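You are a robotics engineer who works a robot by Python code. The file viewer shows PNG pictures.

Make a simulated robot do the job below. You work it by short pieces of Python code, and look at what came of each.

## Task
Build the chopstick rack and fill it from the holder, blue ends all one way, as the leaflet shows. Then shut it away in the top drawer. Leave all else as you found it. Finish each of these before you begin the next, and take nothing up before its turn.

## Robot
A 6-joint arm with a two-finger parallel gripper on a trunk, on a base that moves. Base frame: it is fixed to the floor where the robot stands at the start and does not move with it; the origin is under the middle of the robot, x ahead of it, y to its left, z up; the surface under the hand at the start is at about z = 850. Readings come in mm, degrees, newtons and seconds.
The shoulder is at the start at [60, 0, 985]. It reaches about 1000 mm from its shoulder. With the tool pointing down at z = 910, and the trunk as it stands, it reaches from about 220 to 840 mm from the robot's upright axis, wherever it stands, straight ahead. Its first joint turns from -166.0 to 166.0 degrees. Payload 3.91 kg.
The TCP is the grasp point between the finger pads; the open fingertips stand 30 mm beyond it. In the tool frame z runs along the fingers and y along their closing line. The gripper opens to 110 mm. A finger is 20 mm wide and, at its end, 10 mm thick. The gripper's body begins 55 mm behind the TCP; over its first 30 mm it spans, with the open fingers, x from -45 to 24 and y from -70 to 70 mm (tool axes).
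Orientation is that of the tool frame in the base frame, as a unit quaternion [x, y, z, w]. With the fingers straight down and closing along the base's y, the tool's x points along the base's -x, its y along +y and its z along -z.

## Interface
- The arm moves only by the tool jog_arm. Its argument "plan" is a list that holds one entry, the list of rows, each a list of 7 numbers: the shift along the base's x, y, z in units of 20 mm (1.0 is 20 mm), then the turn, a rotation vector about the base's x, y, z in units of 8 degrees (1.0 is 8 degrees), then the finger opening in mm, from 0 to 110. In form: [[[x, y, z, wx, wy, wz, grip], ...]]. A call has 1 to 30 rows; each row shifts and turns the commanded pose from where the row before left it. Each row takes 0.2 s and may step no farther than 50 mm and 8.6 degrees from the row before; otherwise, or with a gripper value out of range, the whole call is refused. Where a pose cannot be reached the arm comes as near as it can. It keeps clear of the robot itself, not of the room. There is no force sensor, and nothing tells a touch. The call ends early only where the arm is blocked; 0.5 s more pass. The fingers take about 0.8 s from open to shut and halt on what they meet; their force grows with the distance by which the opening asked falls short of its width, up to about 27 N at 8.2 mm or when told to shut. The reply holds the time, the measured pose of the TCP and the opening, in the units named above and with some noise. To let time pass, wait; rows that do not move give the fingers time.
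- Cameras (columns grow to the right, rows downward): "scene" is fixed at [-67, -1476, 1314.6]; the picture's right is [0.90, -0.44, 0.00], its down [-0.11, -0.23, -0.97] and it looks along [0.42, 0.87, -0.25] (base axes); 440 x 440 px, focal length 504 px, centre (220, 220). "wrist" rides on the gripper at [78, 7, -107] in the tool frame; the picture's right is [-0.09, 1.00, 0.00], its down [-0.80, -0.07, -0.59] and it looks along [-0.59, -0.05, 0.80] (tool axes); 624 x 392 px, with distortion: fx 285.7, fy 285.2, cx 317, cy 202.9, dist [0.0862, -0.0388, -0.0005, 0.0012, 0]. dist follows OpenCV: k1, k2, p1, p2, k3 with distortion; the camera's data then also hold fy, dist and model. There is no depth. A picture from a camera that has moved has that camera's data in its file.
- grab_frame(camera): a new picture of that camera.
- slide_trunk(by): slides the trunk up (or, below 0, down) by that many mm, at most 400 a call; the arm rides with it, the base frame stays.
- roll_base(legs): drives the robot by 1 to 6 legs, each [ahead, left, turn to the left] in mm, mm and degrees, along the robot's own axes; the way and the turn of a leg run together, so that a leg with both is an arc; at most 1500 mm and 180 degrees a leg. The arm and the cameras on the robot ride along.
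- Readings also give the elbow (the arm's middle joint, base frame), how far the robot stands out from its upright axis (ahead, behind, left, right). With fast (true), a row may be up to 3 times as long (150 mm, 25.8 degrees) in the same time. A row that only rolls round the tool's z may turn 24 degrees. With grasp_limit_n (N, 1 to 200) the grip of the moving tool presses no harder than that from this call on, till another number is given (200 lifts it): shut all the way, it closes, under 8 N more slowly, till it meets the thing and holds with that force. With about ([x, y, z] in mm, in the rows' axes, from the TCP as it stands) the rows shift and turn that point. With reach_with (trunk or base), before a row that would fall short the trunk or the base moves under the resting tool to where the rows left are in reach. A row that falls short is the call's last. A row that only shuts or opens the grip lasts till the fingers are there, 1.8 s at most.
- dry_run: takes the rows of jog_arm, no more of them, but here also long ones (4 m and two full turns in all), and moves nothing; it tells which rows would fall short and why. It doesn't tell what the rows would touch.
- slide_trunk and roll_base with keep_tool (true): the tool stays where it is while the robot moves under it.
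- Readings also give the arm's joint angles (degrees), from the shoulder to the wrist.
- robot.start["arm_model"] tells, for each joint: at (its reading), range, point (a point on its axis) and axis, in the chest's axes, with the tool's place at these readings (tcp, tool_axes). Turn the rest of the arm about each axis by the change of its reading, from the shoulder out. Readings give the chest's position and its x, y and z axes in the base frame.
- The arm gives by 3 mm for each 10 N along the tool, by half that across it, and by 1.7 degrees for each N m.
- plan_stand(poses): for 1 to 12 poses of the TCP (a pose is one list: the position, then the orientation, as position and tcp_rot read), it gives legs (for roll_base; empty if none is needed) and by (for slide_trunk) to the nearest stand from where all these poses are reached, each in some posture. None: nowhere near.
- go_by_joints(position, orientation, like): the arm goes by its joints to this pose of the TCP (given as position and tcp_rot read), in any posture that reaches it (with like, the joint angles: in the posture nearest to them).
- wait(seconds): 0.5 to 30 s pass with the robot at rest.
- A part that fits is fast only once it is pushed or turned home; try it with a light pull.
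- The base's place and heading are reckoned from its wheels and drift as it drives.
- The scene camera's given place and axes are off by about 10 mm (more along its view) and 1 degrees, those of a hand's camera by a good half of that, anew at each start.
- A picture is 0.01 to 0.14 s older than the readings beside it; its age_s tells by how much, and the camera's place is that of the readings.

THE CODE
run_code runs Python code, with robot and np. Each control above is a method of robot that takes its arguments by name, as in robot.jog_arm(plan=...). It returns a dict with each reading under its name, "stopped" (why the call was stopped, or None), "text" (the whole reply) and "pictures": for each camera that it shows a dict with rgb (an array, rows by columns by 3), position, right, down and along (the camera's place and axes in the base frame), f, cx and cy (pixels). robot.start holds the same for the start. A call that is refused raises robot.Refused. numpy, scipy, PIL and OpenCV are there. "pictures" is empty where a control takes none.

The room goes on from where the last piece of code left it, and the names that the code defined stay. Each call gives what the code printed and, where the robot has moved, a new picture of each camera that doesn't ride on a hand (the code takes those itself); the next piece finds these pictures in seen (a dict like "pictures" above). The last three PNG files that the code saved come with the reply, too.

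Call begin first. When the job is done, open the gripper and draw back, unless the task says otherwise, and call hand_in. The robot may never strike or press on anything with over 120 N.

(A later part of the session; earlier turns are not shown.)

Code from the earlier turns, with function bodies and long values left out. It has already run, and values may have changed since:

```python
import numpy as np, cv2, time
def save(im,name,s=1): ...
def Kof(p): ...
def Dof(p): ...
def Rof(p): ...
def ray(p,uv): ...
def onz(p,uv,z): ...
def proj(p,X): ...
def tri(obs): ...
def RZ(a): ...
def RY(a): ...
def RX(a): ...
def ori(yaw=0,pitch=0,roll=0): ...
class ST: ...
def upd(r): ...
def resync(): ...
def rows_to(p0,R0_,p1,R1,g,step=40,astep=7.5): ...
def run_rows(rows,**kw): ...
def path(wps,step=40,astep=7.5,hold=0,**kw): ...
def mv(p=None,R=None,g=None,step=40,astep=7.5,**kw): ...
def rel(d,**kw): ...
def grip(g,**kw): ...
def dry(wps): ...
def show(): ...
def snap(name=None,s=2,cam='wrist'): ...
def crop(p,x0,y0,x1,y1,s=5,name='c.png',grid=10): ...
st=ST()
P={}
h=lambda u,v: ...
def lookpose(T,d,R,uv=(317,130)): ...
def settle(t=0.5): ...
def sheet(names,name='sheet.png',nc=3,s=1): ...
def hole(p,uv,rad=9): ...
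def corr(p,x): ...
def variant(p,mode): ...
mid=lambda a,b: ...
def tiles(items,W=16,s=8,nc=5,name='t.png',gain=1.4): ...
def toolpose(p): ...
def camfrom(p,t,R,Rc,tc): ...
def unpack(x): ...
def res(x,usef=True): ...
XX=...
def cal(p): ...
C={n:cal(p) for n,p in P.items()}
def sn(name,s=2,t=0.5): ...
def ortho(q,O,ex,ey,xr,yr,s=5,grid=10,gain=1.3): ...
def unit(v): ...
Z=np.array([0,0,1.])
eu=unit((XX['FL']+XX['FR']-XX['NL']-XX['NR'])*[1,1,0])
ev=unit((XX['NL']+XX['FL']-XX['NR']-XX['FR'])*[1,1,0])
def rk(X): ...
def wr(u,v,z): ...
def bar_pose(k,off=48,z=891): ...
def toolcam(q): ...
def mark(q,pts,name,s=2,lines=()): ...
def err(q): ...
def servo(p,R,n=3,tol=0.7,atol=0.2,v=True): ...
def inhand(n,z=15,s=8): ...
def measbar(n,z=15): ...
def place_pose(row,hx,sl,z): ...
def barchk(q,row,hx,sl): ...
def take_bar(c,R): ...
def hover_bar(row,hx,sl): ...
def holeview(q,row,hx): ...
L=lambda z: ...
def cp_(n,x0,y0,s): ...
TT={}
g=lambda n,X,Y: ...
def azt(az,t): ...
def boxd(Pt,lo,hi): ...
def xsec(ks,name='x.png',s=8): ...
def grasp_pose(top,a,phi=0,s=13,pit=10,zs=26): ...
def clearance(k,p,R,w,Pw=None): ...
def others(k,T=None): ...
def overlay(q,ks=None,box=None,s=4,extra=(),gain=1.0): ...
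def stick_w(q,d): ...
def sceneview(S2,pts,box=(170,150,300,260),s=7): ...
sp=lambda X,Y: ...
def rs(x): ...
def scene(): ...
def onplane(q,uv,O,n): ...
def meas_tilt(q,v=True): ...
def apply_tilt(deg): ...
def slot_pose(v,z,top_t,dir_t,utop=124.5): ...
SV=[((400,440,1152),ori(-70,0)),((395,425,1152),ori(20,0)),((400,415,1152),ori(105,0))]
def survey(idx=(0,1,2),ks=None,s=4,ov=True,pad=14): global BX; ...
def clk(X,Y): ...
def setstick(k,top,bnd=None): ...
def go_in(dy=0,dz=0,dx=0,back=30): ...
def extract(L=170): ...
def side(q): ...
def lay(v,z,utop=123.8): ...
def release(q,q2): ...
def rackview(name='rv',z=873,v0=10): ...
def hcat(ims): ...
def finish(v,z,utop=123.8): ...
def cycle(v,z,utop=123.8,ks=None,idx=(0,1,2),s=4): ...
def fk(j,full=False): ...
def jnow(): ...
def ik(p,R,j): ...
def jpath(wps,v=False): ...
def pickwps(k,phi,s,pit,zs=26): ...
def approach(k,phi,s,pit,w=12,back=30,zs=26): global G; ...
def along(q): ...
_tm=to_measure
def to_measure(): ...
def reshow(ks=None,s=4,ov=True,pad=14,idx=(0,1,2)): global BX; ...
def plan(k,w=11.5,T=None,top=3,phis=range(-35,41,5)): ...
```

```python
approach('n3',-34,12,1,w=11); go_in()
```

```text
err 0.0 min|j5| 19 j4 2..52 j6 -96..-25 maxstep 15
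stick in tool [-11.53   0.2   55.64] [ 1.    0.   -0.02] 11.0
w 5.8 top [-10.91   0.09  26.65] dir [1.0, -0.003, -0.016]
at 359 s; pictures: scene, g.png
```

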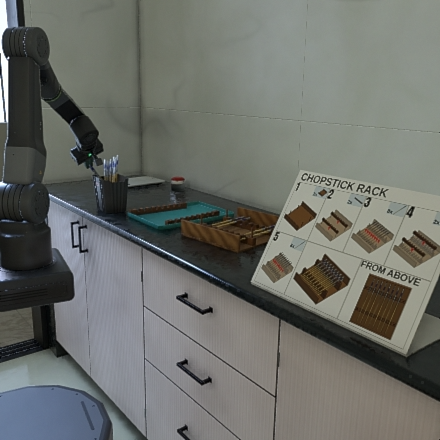

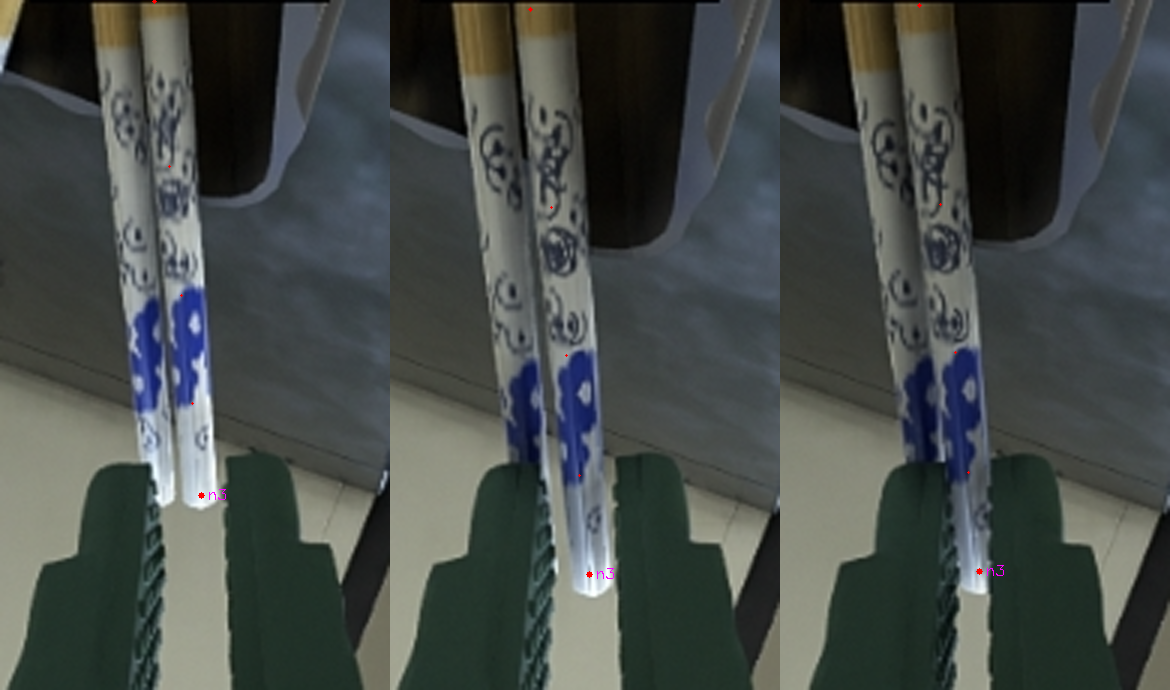

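```python
def survey(idx=(0,1,2),ks=None,s=4,ov=True,pad=20):
    if st.cp[1]<200: mv((540,220,1150),ori(-20,0),g=110)
    for i in idx:
        mv(*SV[i],g=110); sn('v%d'%i,0)
    e=np.mean([C['v%d'%i]['T']-P['v%d'%i]['cmd'] for i in idx],0)
    if np.linalg.norm(e)>2: print('aim offset',e); st.cp=st.cp+e*0.8
    reshow(ks,s,ov,pad,idx)
cycle(36,874,s=3.5)
```

```text
out w 5.8
  dev [-2.5  3.4 -1.5] 0.49 
score 16 drop at 160: 2.2 (0.8 deg), own slope 1.5, length 236
side [2.8 3.2 3.4] w 5.8
band edge 78.4
laid [123.2   35.77 874.57] [-114.79   35.55  871.96] 5.8
aim offset [-2.66  0.22 -0.51]
at 395 s; pictures: scene, sc.png, rv.png, v.png
```

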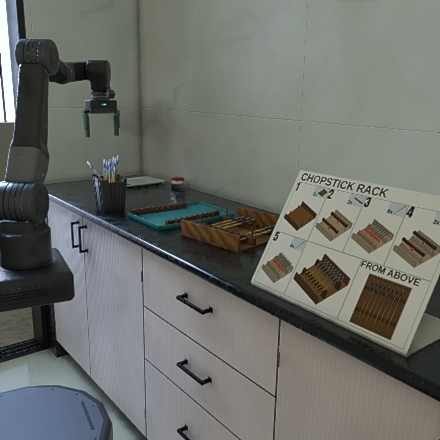

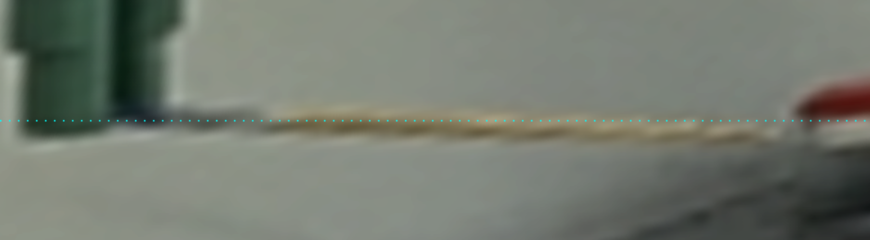

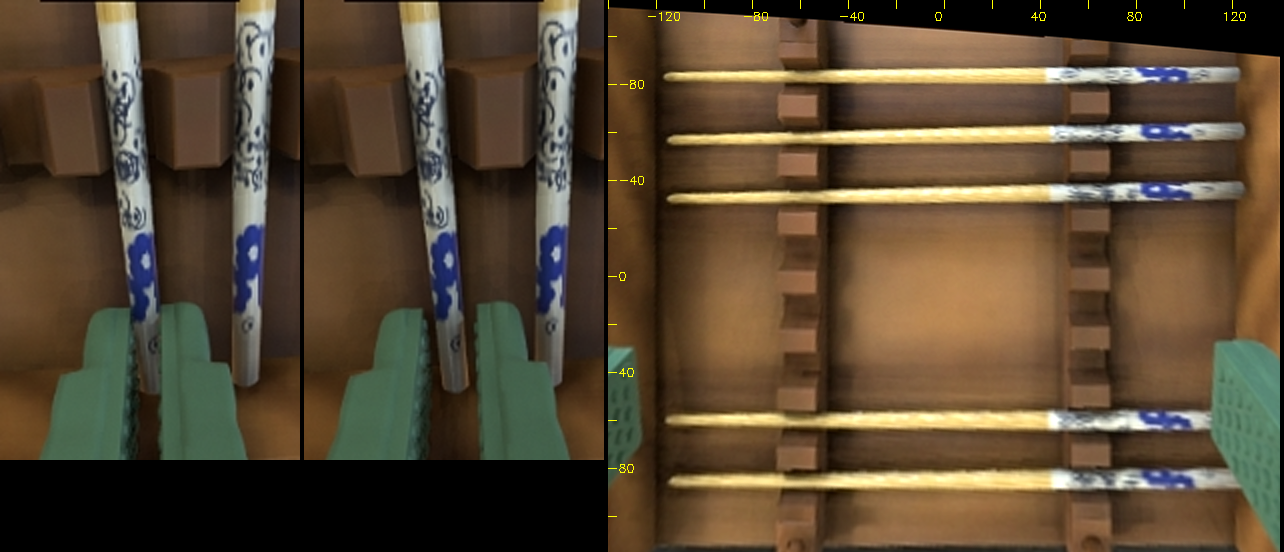

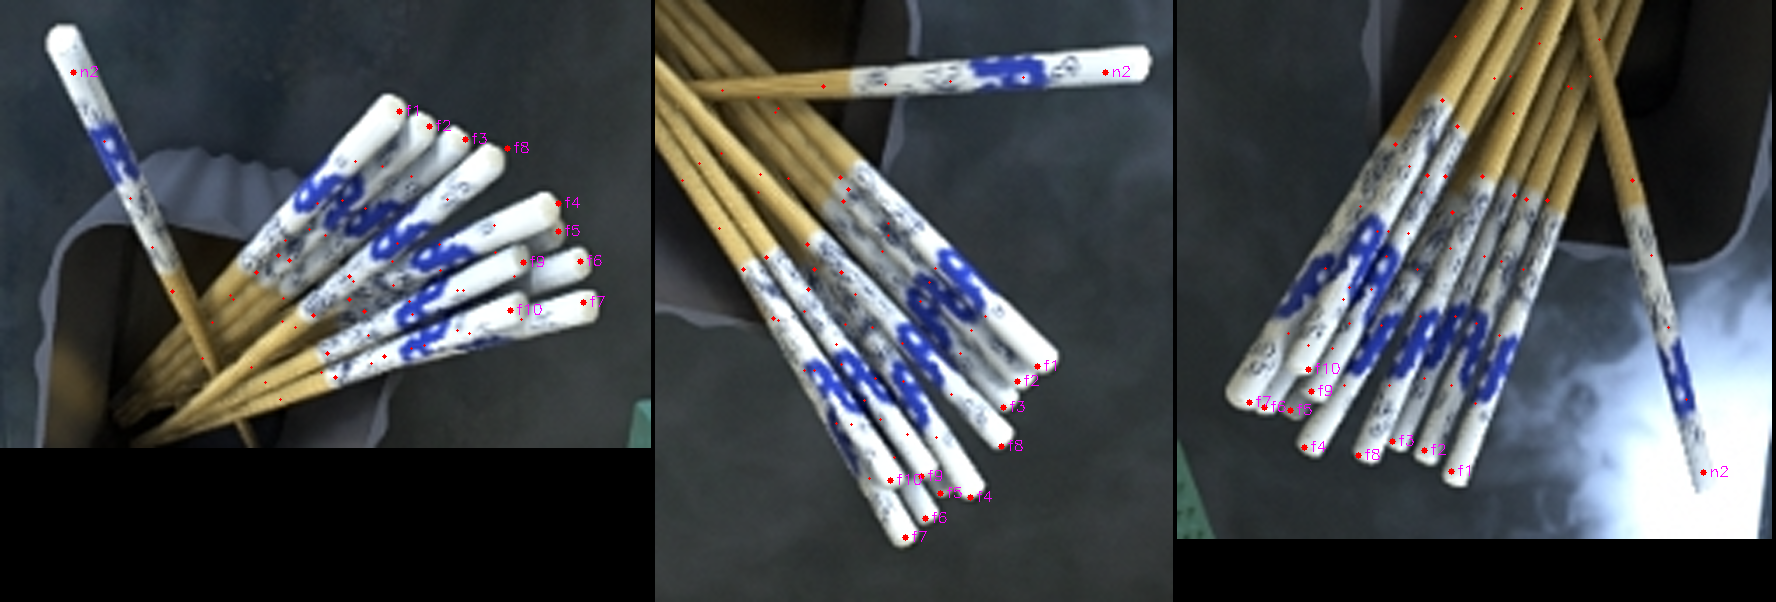

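```python
_side=side
def side(q):
    y=_side(q); return np.where(np.abs(y)<1.3,y,0)
setstick('n2',[(62,39),(1141,63),(1705,487)],[(168,273),(851,82),(1634,210)])
p,R=grasp_pose(*TT['n2'],0,13,8);print(clearance('n2',p,R,14,others('n2')))
approach('n2',-5,13,8,w=14,zs=25); go_in()
```

```text
n2 [ 349.87  472.95 1018.93] err 1.9 L 78.1 err 1.1 az 119 tilt 53.2 bottom [441.72 306.03 876.29]
22.03441166132984
err 0.0 min|j5| 59 j4 5..49 j6 -93..-25 maxstep 8
stick in tool [-12.89   0.66  57.2 ] [ 0.99  0.   -0.13] 14.2
w 5.6 top [-12.59   0.    25.59] dir [0.991, 0.003, -0.133]
at 405 s; pictures: scene, g.png
```

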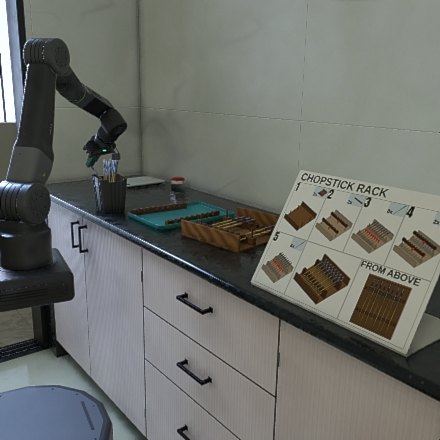

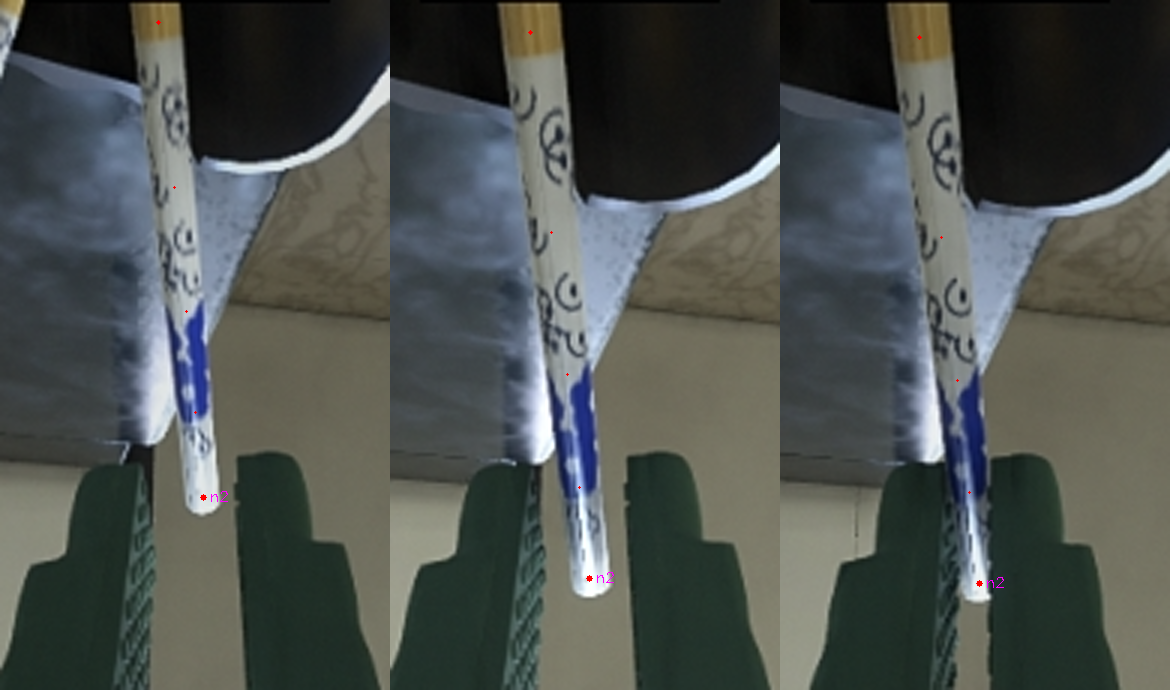

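```python
SV=[((432,455,1142),ori(-70,0)),((432,445,1142),ori(20,0)),((425,432,1142),ori(105,0))]
cycle(-36,874,s=4)
```

```text
out w 5.4
score 16 drop at 160: 7.0 (2.5 deg), own slope 3.0, length 239
side [ 0.6 -0.2  0.4] w 5.4
band edge 78.2
laid [123.47 -36.55 875.24] [-114.51  -35.57  871.68] 5.4
aim offset [-0.1   2.13 -0.44]
at 441 s; pictures: scene, sc.png, rv.png, v.png
```

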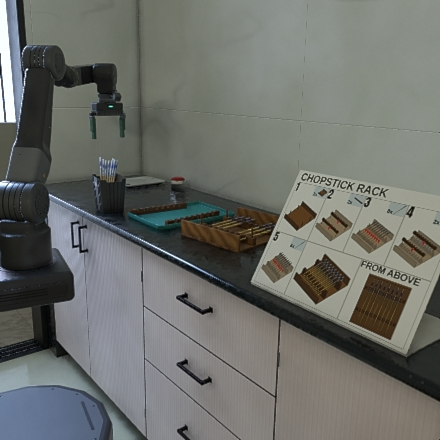

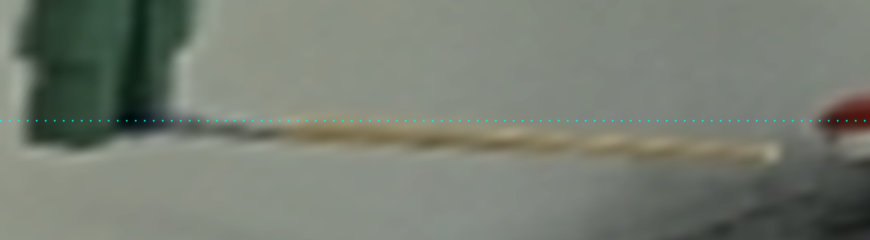

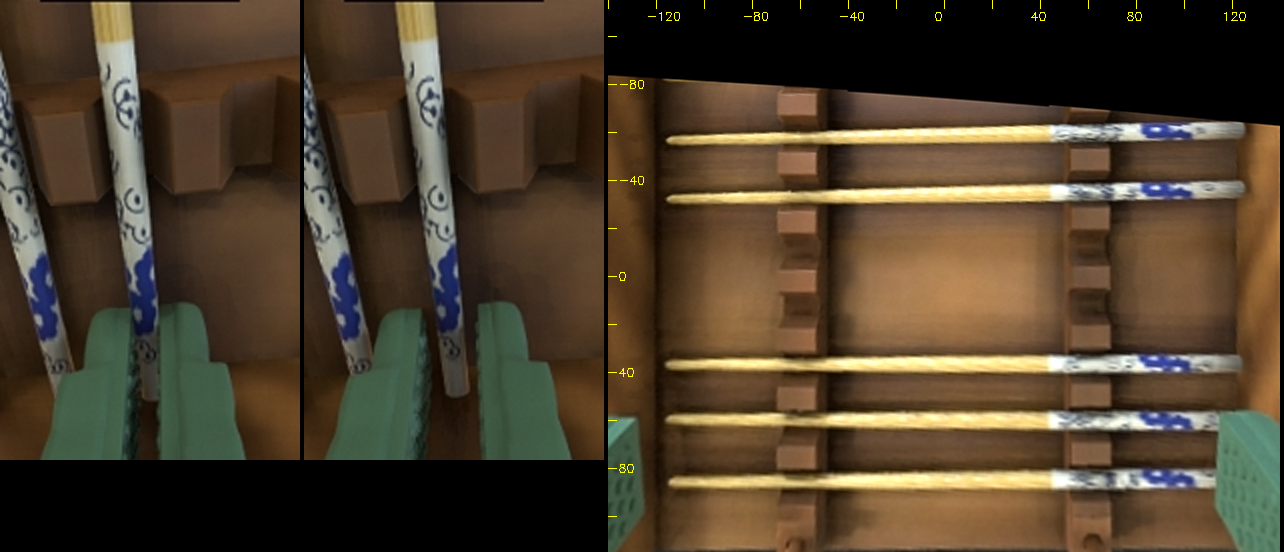

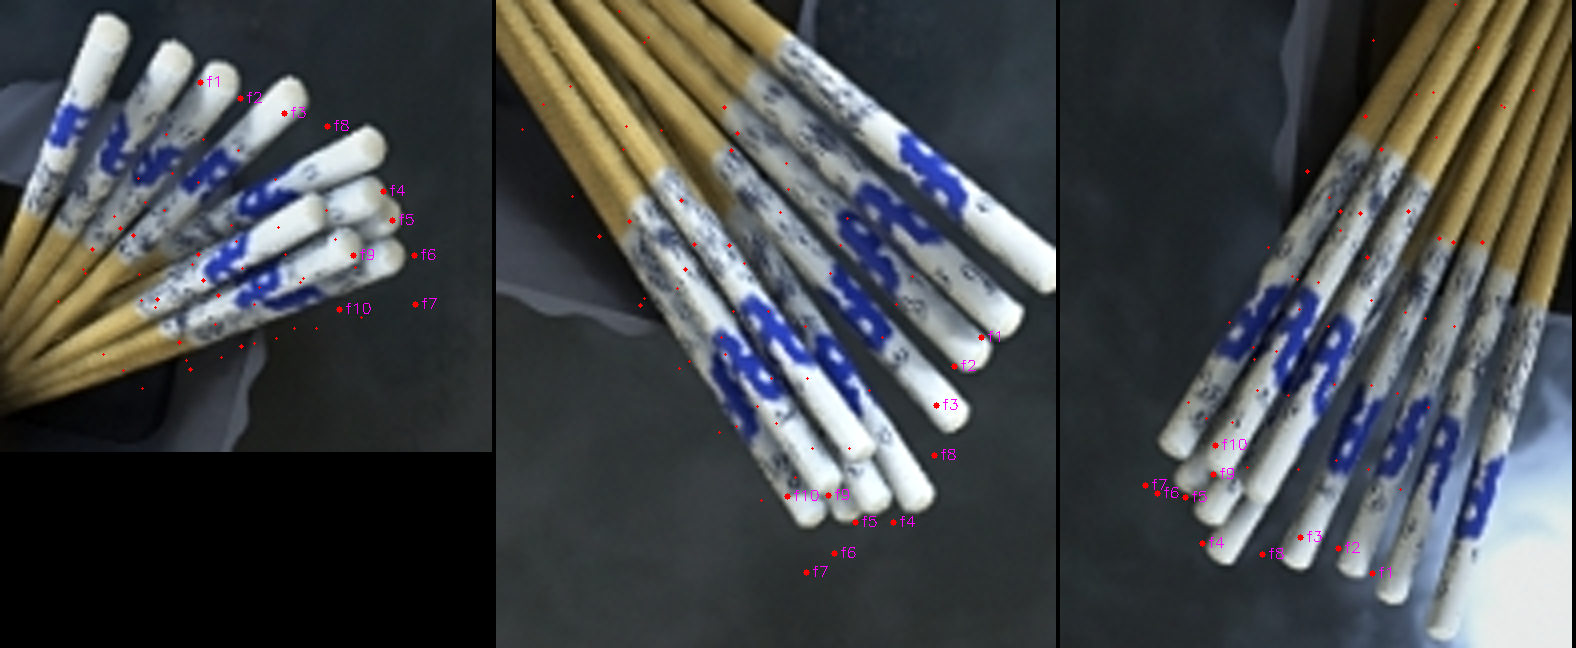

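```python
def newsticks(D):
    TT.clear()
    for k,(top,bnd) in D.items():
        X,e=tri([clk(*c) for c in top]); TT[k]=[X,unit(X-np.array([385,315,860.]))]
        if bnd: setstick(k,top,bnd)
        else: print(k,X,'err %.1f'%np.abs(e).max())
newsticks(dict(a=([(109,27),(1050,276),(1444,630)],[(35,214),(786,45),(1531,303)]),b=([(174,53),(1008,320),(1391,594)],[(67,232),(757,77),(1500,270)]),c=([(219,73),(975,355),(1352,567)],[(97,243),(735,108),(1470,250)]),d=([(290,89),(953,416),(1297,560)],[(130,257),(722,155),(1437,246)]),e=([(372,140),(917,498),(1222,554)],None),f=([(372,190),(874,500),(1211,514)],None),g=([(390,208),(848,510),(1190,480)],None),h=([(391,254),(808,515),(1174,446)],[(190,340),(625,235),(1355,140)]),i=([(311,208),(857,445),(1260,487)],[(142,311),(660,175),(1417,180)]),j=([(342,242),(822,480),(1222,457)],[(170,333),(636,203),(1390,152)])))
save(xsec(list(TT),s=7)[120:520],'x.png')
for k in TT: print(k,plan(k))
```

```text
a [ 402.28  484.66 1031.06] err 1.2 L 79.5 err 1.4 az 77 tilt 43.9 bottom [366.37 323.7  859.46]
b [ 413.62  482.4  1022.95] err 0.7 L 79.9 err 1.3 az 74 tilt 46.5 bottom [366.81 316.35 859.  ]
c [ 422.55  480.21 1017.65] err 1.1 L 79.5 err 1.6 az 73 tilt 47.5 bottom [370.47 312.62 856.89]
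d [ 435.17  480.84 1017.18] err 1.0 L 78.8 err 1.2 az 69 tilt 50.6 bottom [369.66 309.09 866.01]
e [ 451.01  478.31 1024.44] err 1.0
f [ 454.12  469.96 1023.85] err 0.8
g [ 459.72  466.16 1018.47] err 0.7
h [ 462.84  458.37 1019.99] err 0.8 L 79.2 err 1.8 az 61 tilt 48.0 bottom [377.   303.69 860.77]
i [ 444.73  463.23 1021.66] err 0.6 L 78.1 err 1.4 az 64 tilt 46.9 bottom [369.92 306.52 858.9 ]
j [ 453.06  458.48 1021.75] err 0.9 L 78.5 err 0.8 az 63 tilt 46.3 bottom [375.52 304.76 857.43]
a [(3.0, -35.0, 13.0, 0.0), (3.2, -35.0, 9.0, 0.0), (2.5, -30.0, 13.0, 0.0)]
b [(-7.3, 20.0, 13.0, 5.0), (-7.4, 15.0, 13.0, 5.0), (-7.2, 20.0, 13.0, 0.0)]
c [(-7.5, -25.0, 13.0, 5.0), (-7.5, -30.0, 13.0, 5.0), (-7.5, -25.0, 13.0, 10.0)]
d [(-7.9, 10.0, 13.0, 5.0), (-8.0, 5.0, 13.0, 5.0), (-6.7, 20.0, 3.0, 0.0)]
e [(-7.3, 0.0, 9.0, 5.0), (-7.3, 0.0, 9.0, 0.0), (-7.4, -5.0, 9.0, 5.0)]
f [(-6.0, -10.0, 3.0, 5.0), (-5.8, -15.0, 3.0, 0.0), (-6.0, -15.0, 3.0, 5.0)]
g [(-7.5, 0.0, 13.0, 5.0), (-7.5, 0.0, 13.0, 10.0), (-7.5, 0.0, 13.0, 0.0)]
h [(-5.2, 40.0, 13.0, 0.0), (-5.7, 40.0, 13.0, 5.0), (-5.3, 40.0, 9.0, 0.0)]
i [(-2.4, -35.0, 13.0, 0.0), (-2.4, -35.0, 9.0, 0.0), (-3.1, -35.0, 13.0, 5.0)]
j [(-5.6, 10.0, 13.0, 0.0), (-6.0, 10.0, 13.0, 5.0), (-5.5, 10.0, 9.0, 0.0)]
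at 441 s; pictures: x.png
```

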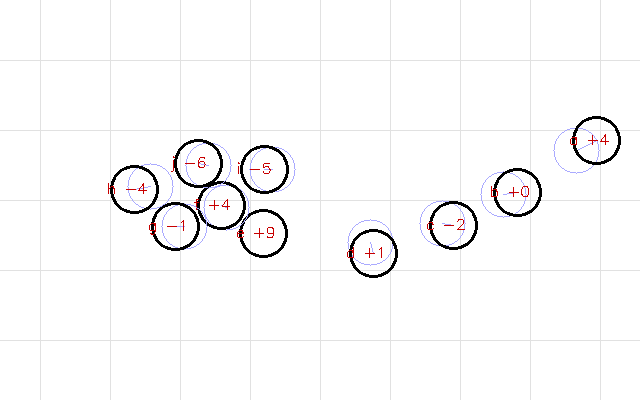

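```python
def pickwps(k,phi,s,pit,zs=26):
    p,R=grasp_pose(*TT[k],phi,s,pit,zs); hi=p-R[:,2]*80; hi[2]=max(hi[2],1130); a=TT[k][1]
    return [(hi,R),(p-R[:,2]*30,R),(p,R),(p+a*235,R),(p+a*235+[0,0,45],R),((560,300,1170),ori(60,15))]
def extract(L=235):
    a=TT[G['k']][1]
    path([(st.cp+a*100,None,None,8),(st.cp+a*L,None,None,14),(st.cp+a*L+[0,0,45],None,None,20)]); sn('e3',0); G['sc']=scene(); print('out w',st.w)
    return 4<st.w<8
def opts(k,phis,s=13,pit=2,w=11.5):
    for phi in phis:
        W=pickwps(k,phi,s,pit); print(k,phi,round(clearance(k,*W[2],w,others(k)),1),jpath(W))
opts('a',(-10,-20,-30,-40,-50))
```

```text
a -10 -0.8 err 0.0 min|j5| 14 j4 -0..17 j6 -46..-9 maxstep 10
a -20 0.8 err 7.7 min|j5| 0 j4 -131..6 j6 -45..112 maxstep 65
a -30 2.2 err 0.0 min|j5| 15 j4 -118..6 j6 -44..103 maxstep 25
a -40 3.2 err 0.0 min|j5| 30 j4 -109..6 j6 -44..100 maxstep 20
a -50 3.9 err 0.0 min|j5| 42 j4 -105..6 j6 -43..99 maxstep 17
at 441 s; pictures: none, as the robot has not moved
```

```python
print(dry(pickwps('a',-38,13,2)))
approach('a',-38,13,2,w=12); go_in()
```

```text
every row is in reach
err 0.0 min|j5| 27 j4 -111..6 j6 -44..100 maxstep 21
stick in tool [-12.5   -0.24  56.85] [ 1.   -0.   -0.04] 12.3
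w 5.8 top [-13.86  -0.22  26.39] dir [0.999, -0.001, -0.034]
at 452 s; pictures: scene, g.png
```

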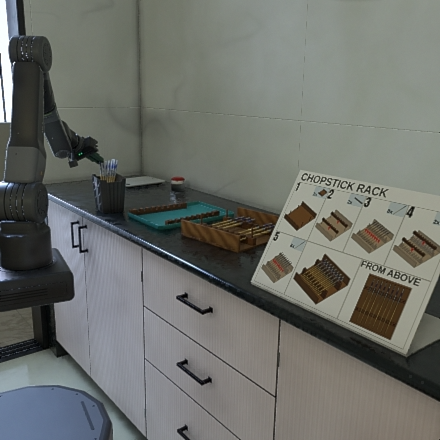

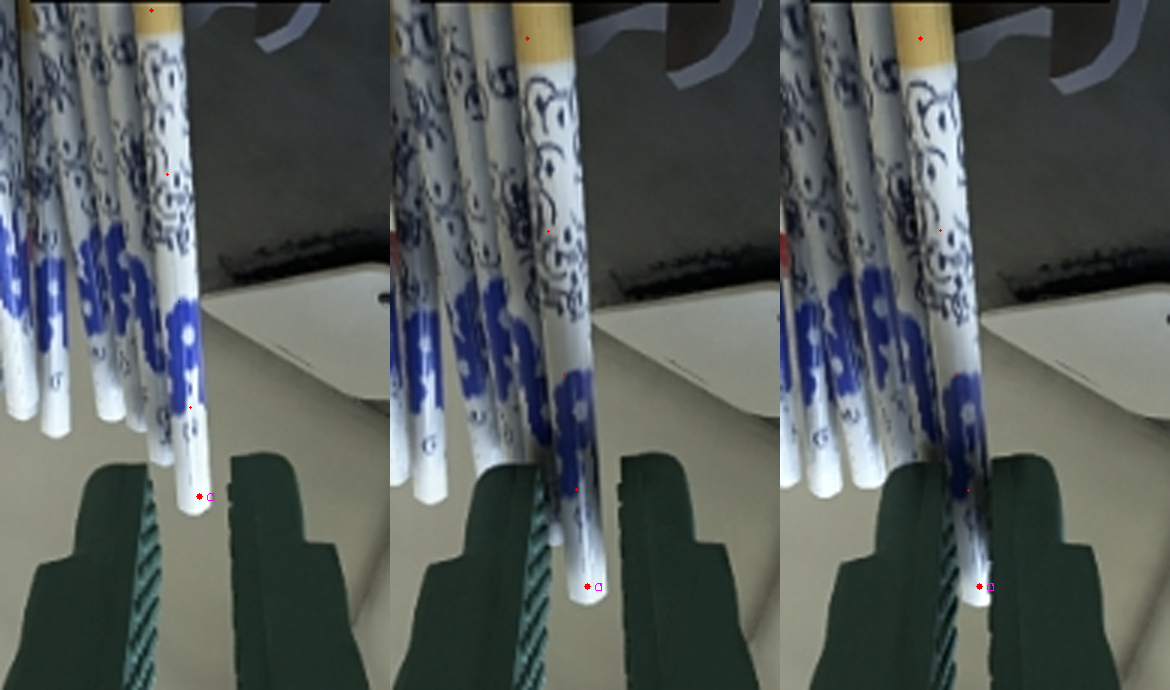

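```python
cycle(12.3,874,utop=124.8,s=4)
```

```text
out w 5.8
score 17 drop at 160: 1.5 (0.5 deg), own slope 1.5, length 236
side [0.6 0.6 0.6] w 5.8
band edge 78.2
laid [125.04  12.16 873.75] [-112.94   11.2   871.42] 5.8
at 490 s; pictures: scene, sc.png, rv.png, v.png
```

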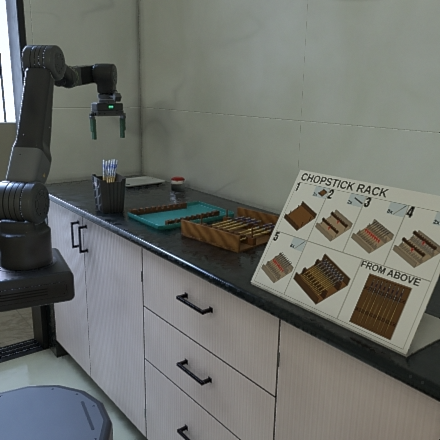

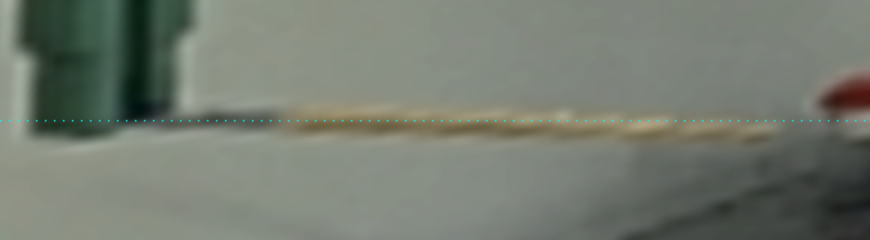

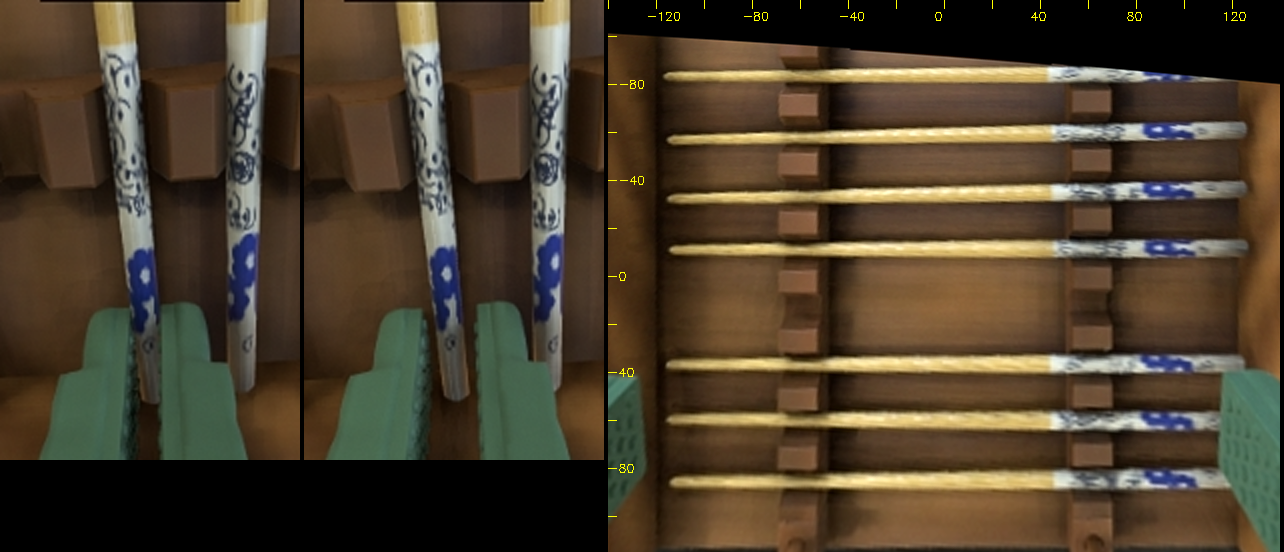

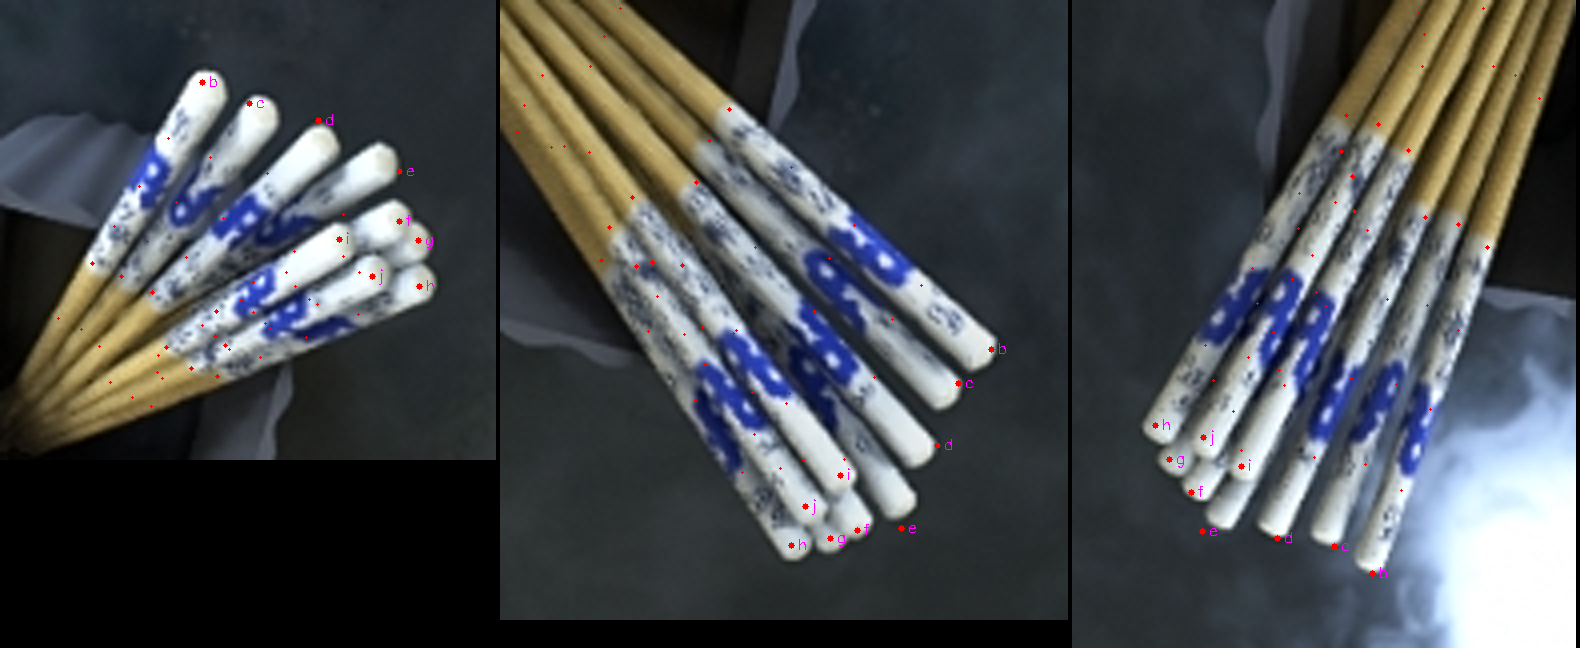

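```python
setstick('b',[(207,84),(980,354),(1372,562)],[(96,270),(725,116),(1480,242)])
setstick('c',[(262,108),(946,394),(1326,535)],[(122,287),(702,148),(1446,216)])
setstick('d',[(324,139),(921,452),(1274,528)],[(158,304),(691,191),(1420,208)])
setstick('e',[(383,156),(901,503),(1222,519)])
opts('b',(-30,-40,-50,-60),pit=4)
```

```text
b [ 414.64  481.38 1020.71] err 1.2 L 78.8 err 0.5 az 75 tilt 47.9 bottom [367.95 311.19 861.03]
c [ 425.13  479.3  1015.44] err 0.7 L 79.0 err 1.4 az 72 tilt 50.0 bottom [369.61 305.74 862.34]
d [ 436.78  478.1  1018.27] err 0.7 L 79.7 err 1.0 az 69 tilt 50.3 bottom [370.53 307.48 866.14]
e [ 448.12  478.12 1018.04] err 0.7 az 69 tilt 47.9 bottom [384.41 313.38 858.51]
b -30 0.2 err 0.0 min|j5| 18 j4 -109..6 j6 -44..96 maxstep 24
b -40 1.3 err 0.0 min|j5| 32 j4 -105..6 j6 -43..96 maxstep 19
b -50 2.0 err 0.0 min|j5| 45 j4 -102..6 j6 -43..96 maxstep 16
b -60 2.5 err 0.0 min|j5| 50 j4 -99..6 j6 -43..97 maxstep 15
at 490 s; pictures: none, as the robot has not moved
```

```python
approach('b',-45,13,4,w=12); go_in()
```

```text
err 0.0 min|j5| 39 j4 -104..6 j6 -44..96 maxstep 17
stick in tool [-14.13   0.4   57.37] [ 1.    0.   -0.07] 12.0
w 5.4 top [-11.12   0.31  28.1 ] dir [0.997, 0.001, -0.071]
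at 500 s; pictures: scene, g.png
```

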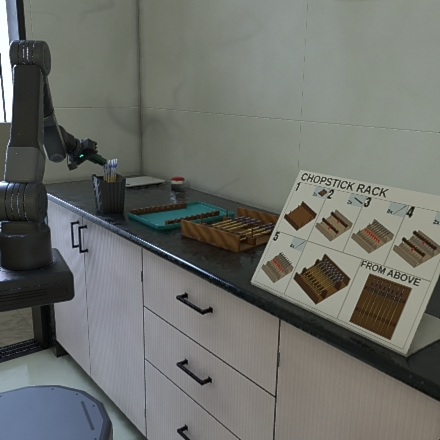

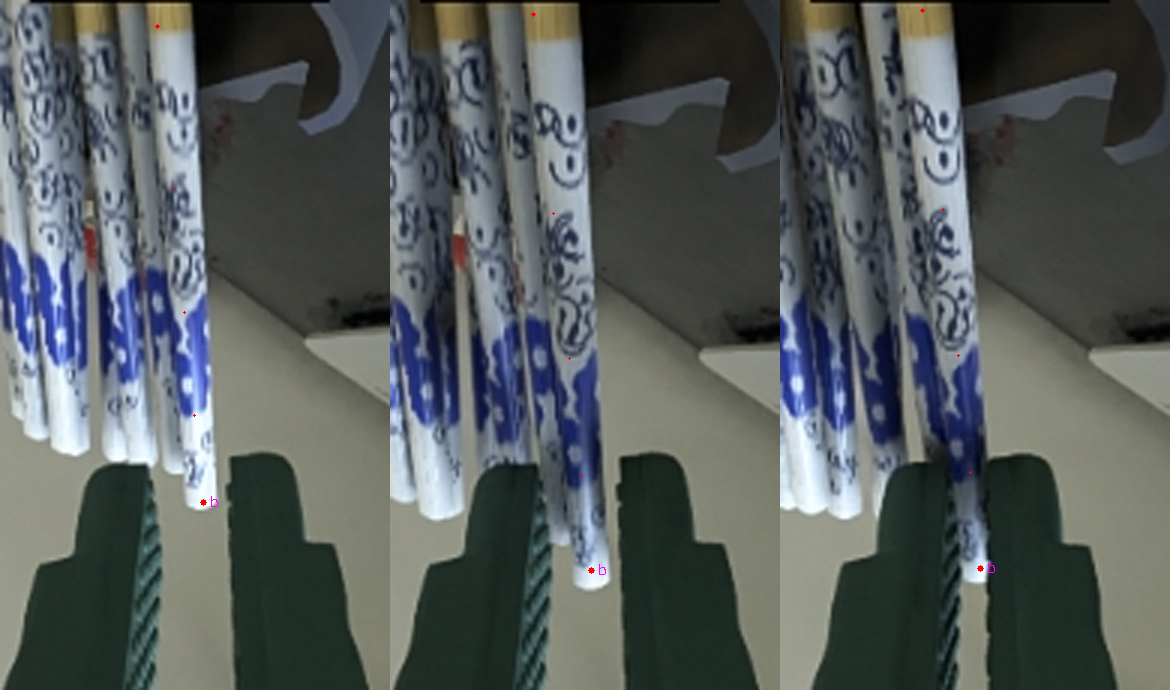

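```python
if extract() and to_measure():
    finish(-12.3,874,min(124.8,115.2-G['top_t'][0]))
```

```text
out w 5.4
score 17 drop at 160: 3.8 (1.3 deg), own slope 1.8, length 235
side [0.2 0.2 0.2] w 5.4
band edge 78.4
laid [125.1  -11.92 874.22] [-112.88  -11.21  871.17] 5.4
at 526 s; pictures: scene, sc.png, rv.png
```

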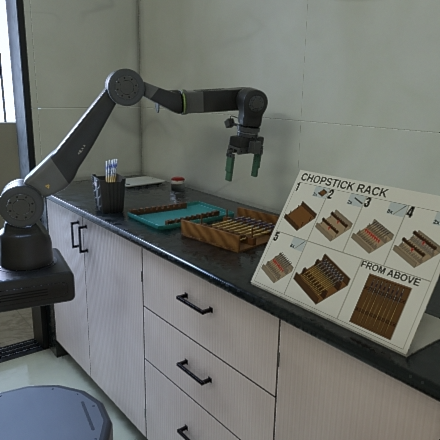

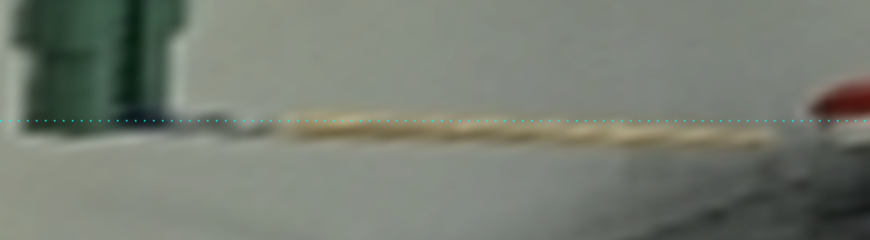

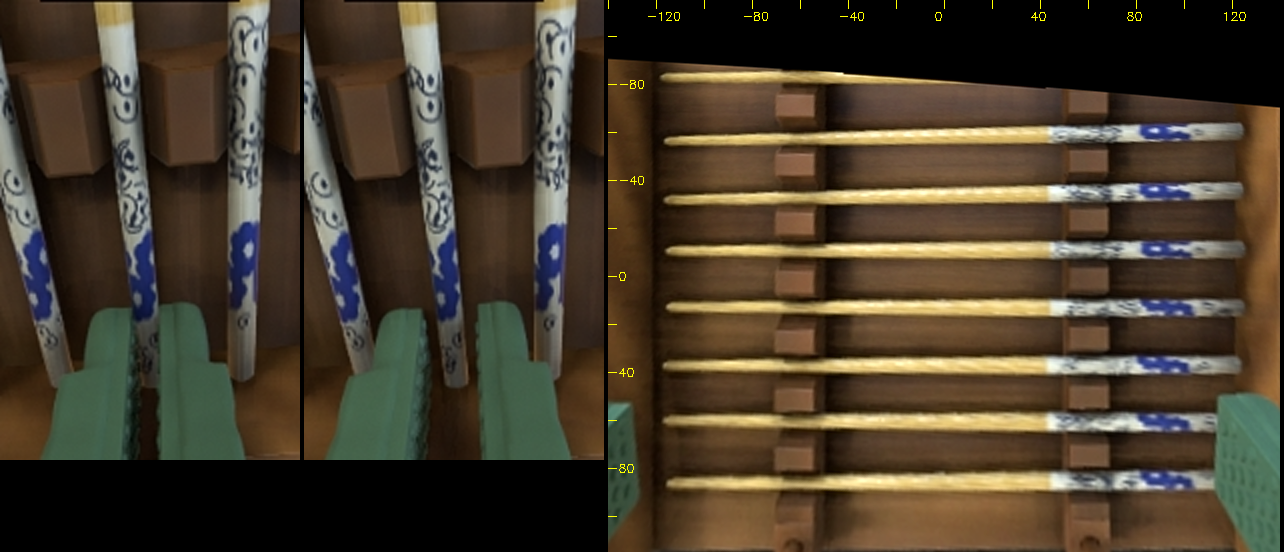

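```python
c,R=bar_pose('A'); mv(c+[0,0,100],R,g=60); mv(c+[0,0,45],step=20); qa=sn('ga',0)
c,R=bar_pose('D'); mv(c+[0,0,90],R,step=30); mv(c+[0,0,45],step=20); qd=sn('gd',0)
ims=[]
for k,q,vs in (('A',qa,['c0','c2']),('D',qd,['c1','c7'])):
    O=(XX[k+'n']+XX[k+'f'])/2; ex=unit((XX[k+'f']-XX[k+'n'])*[1,1,0]); ey=-np.cross(Z,ex); O[2]=866
    ims.append(np.vstack([ortho(x,O,ex,ey,(-125,60),(-40,40),4) for x in [q]+[C[n] for n in vs]]))
    print(k,hole(q,proj(q,XX[k+'n'])),proj(q,XX[k+'n']))
save(hcat(ims),'o.png'); save(hcat([qa['rgb'][:270,100:520],qd['rgb'][:270,100:520]]),'g.png',1.8)
```

```text
A None [305.34  24.84]
D None [304.82  21.87]
at 535 s; pictures: scene, o.png, g.png
```

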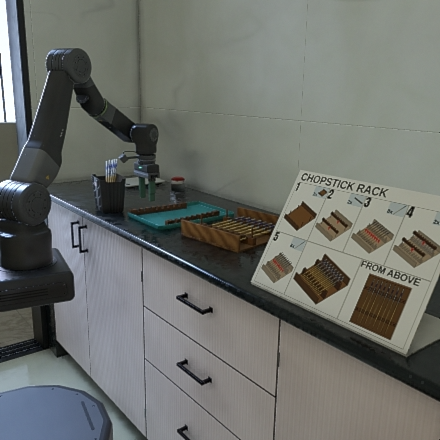

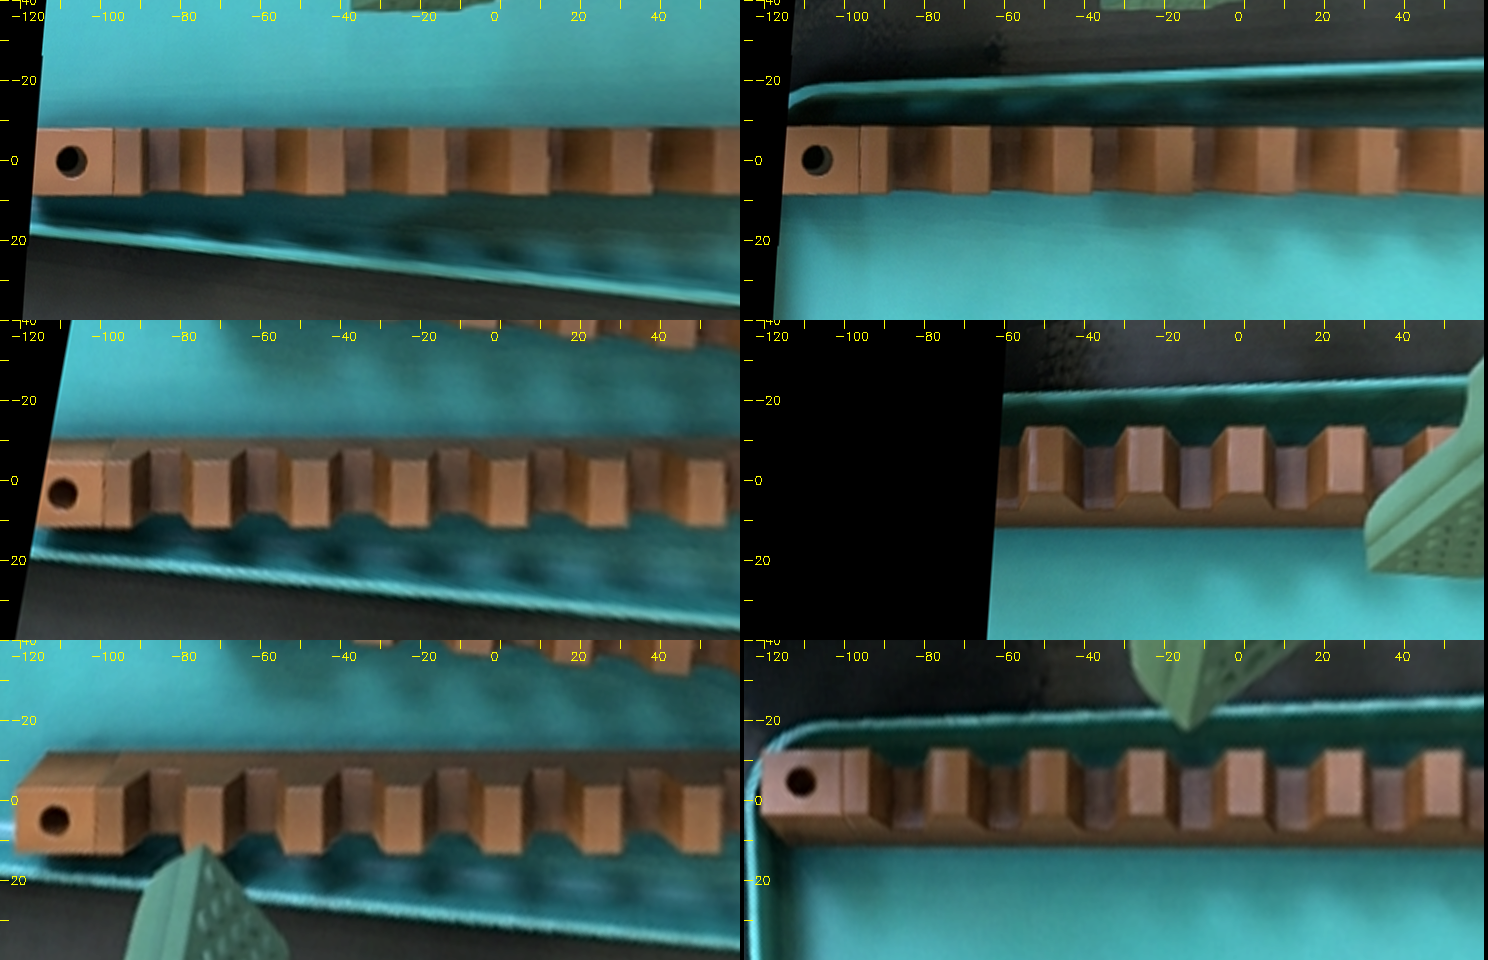

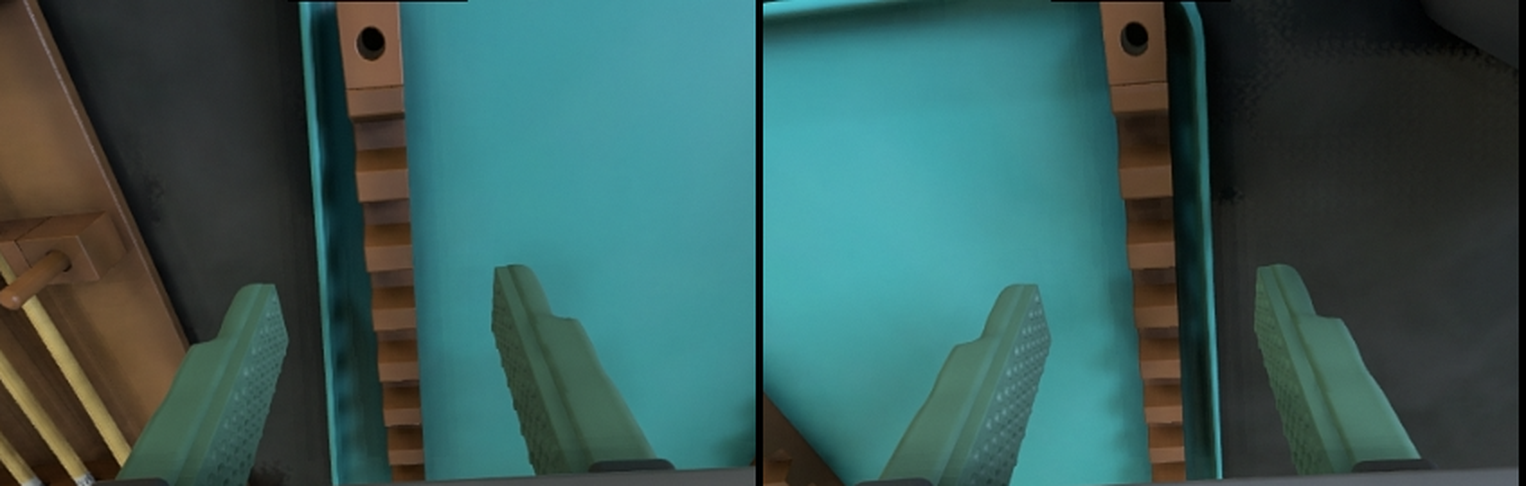

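```python
rel([0,0,50],step=20)
c,R=bar_pose('A'); c=c+R[:,1]*0.8+[0,0,0]; c[2]=892
print(R[:,1])
mv(c+[0,0,90],R,g=23,step=30); mv(c+[0,0,22],step=15); servo(c+[0,0,22],R,2,0.8,0.3,v=False)
def take_bar(c,R):
    mv(st.cp*[1,1,0]+[0,0,c[2]],step=5); servo(c,R,1,v=False)
    print(grip(0)); rel([0,0,50],step=10); sn('g1',0); return measbar('g1',15+c[2]-891)
hx,sl=take_bar(c,R); DZ=c[2]-891
def barchk(q,row,hx,sl):
    for nm,x in (('L',hx[0]),('R',hx[0]-216)):
        X=q['T']+q['TR']@np.array([x,hx[1]+(x-hx[0])*sl,37+DZ]); print(nm,'hole-peg (u,v,z)',rk(X)-rk(XX[row+nm]))
def hover_bar(row,hx,sl):
    p,R=place_pose(row,hx,sl,948+DZ)
    path([(st.cp*[1,1,0]+[0,0,985],None),(p+[0,0,36],R)],step=30,astep=6)
    mv(p,step=10); servo(p,R,2,0.8,0.2); q=sn('h0',0)
    barchk(q,row,hx,sl); holeview(q,row,hx); return q
q=hover_bar('F',hx,sl); mark(q,[XX['NL']],'g.png',1.5)
```

```text
[-0.28  0.96  0.  ]
14.9
hole [60.76  0.72  3.73] edge [-7.63 -7.53 -7.15 -7.03 -7.19 -7.12 -7.17] [7.33 7.5  8.54 8.49 8.51 8.58 8.57] slope deg 0.27
  servo [-0.41 -2.06 -1.35] [ 0.17 -0.43 -0.37]
  servo [-0.62 -0.77  0.09] [-0.11  0.18 -0.37]
  servo [-0.68 -0.27 -0.24] [ 0.38 -0.13  0.17]
L hole-peg (u,v,z) [ 0.75 -0.37  3.2 ]
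R hole-peg (u,v,z) [-0.02 -0.04  4.7 ]
at 556 s; pictures: scene, t.png, g.png
```

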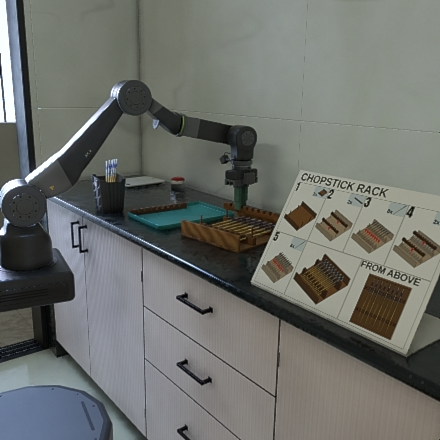

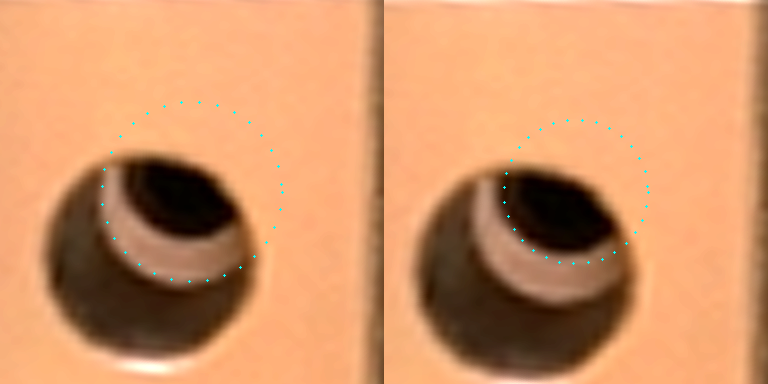

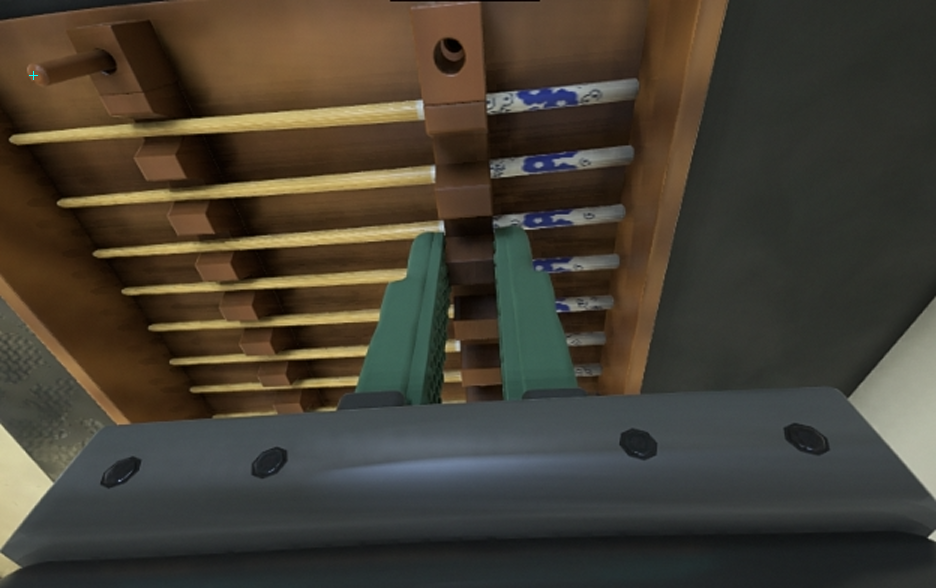

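```python
mv(st.cp+eu*0.2+ev*0.5+[0,0,-1],RZ(0.1)@st.cR); q=sn('h1',0); barchk(q,'F',hx,sl); holeview(q,'F',hx)
rel([0,0,-9],step=1.5); q2=sn('h2',0); barchk(q2,'F',hx,sl)
save(np.vstack([inhand(n,16,6) for n in ('g1','h1','h2')]),'o.png')
```

```text
L hole-peg (u,v,z) [0.44 0.23 1.19]
R hole-peg (u,v,z) [-0.1   0.56  2.72]
L hole-peg (u,v,z) [ 0.41 -1.05 -7.64]
R hole-peg (u,v,z) [ 0.1  -0.72 -6.35]
at 560 s; pictures: scene, t.png, o.png
```

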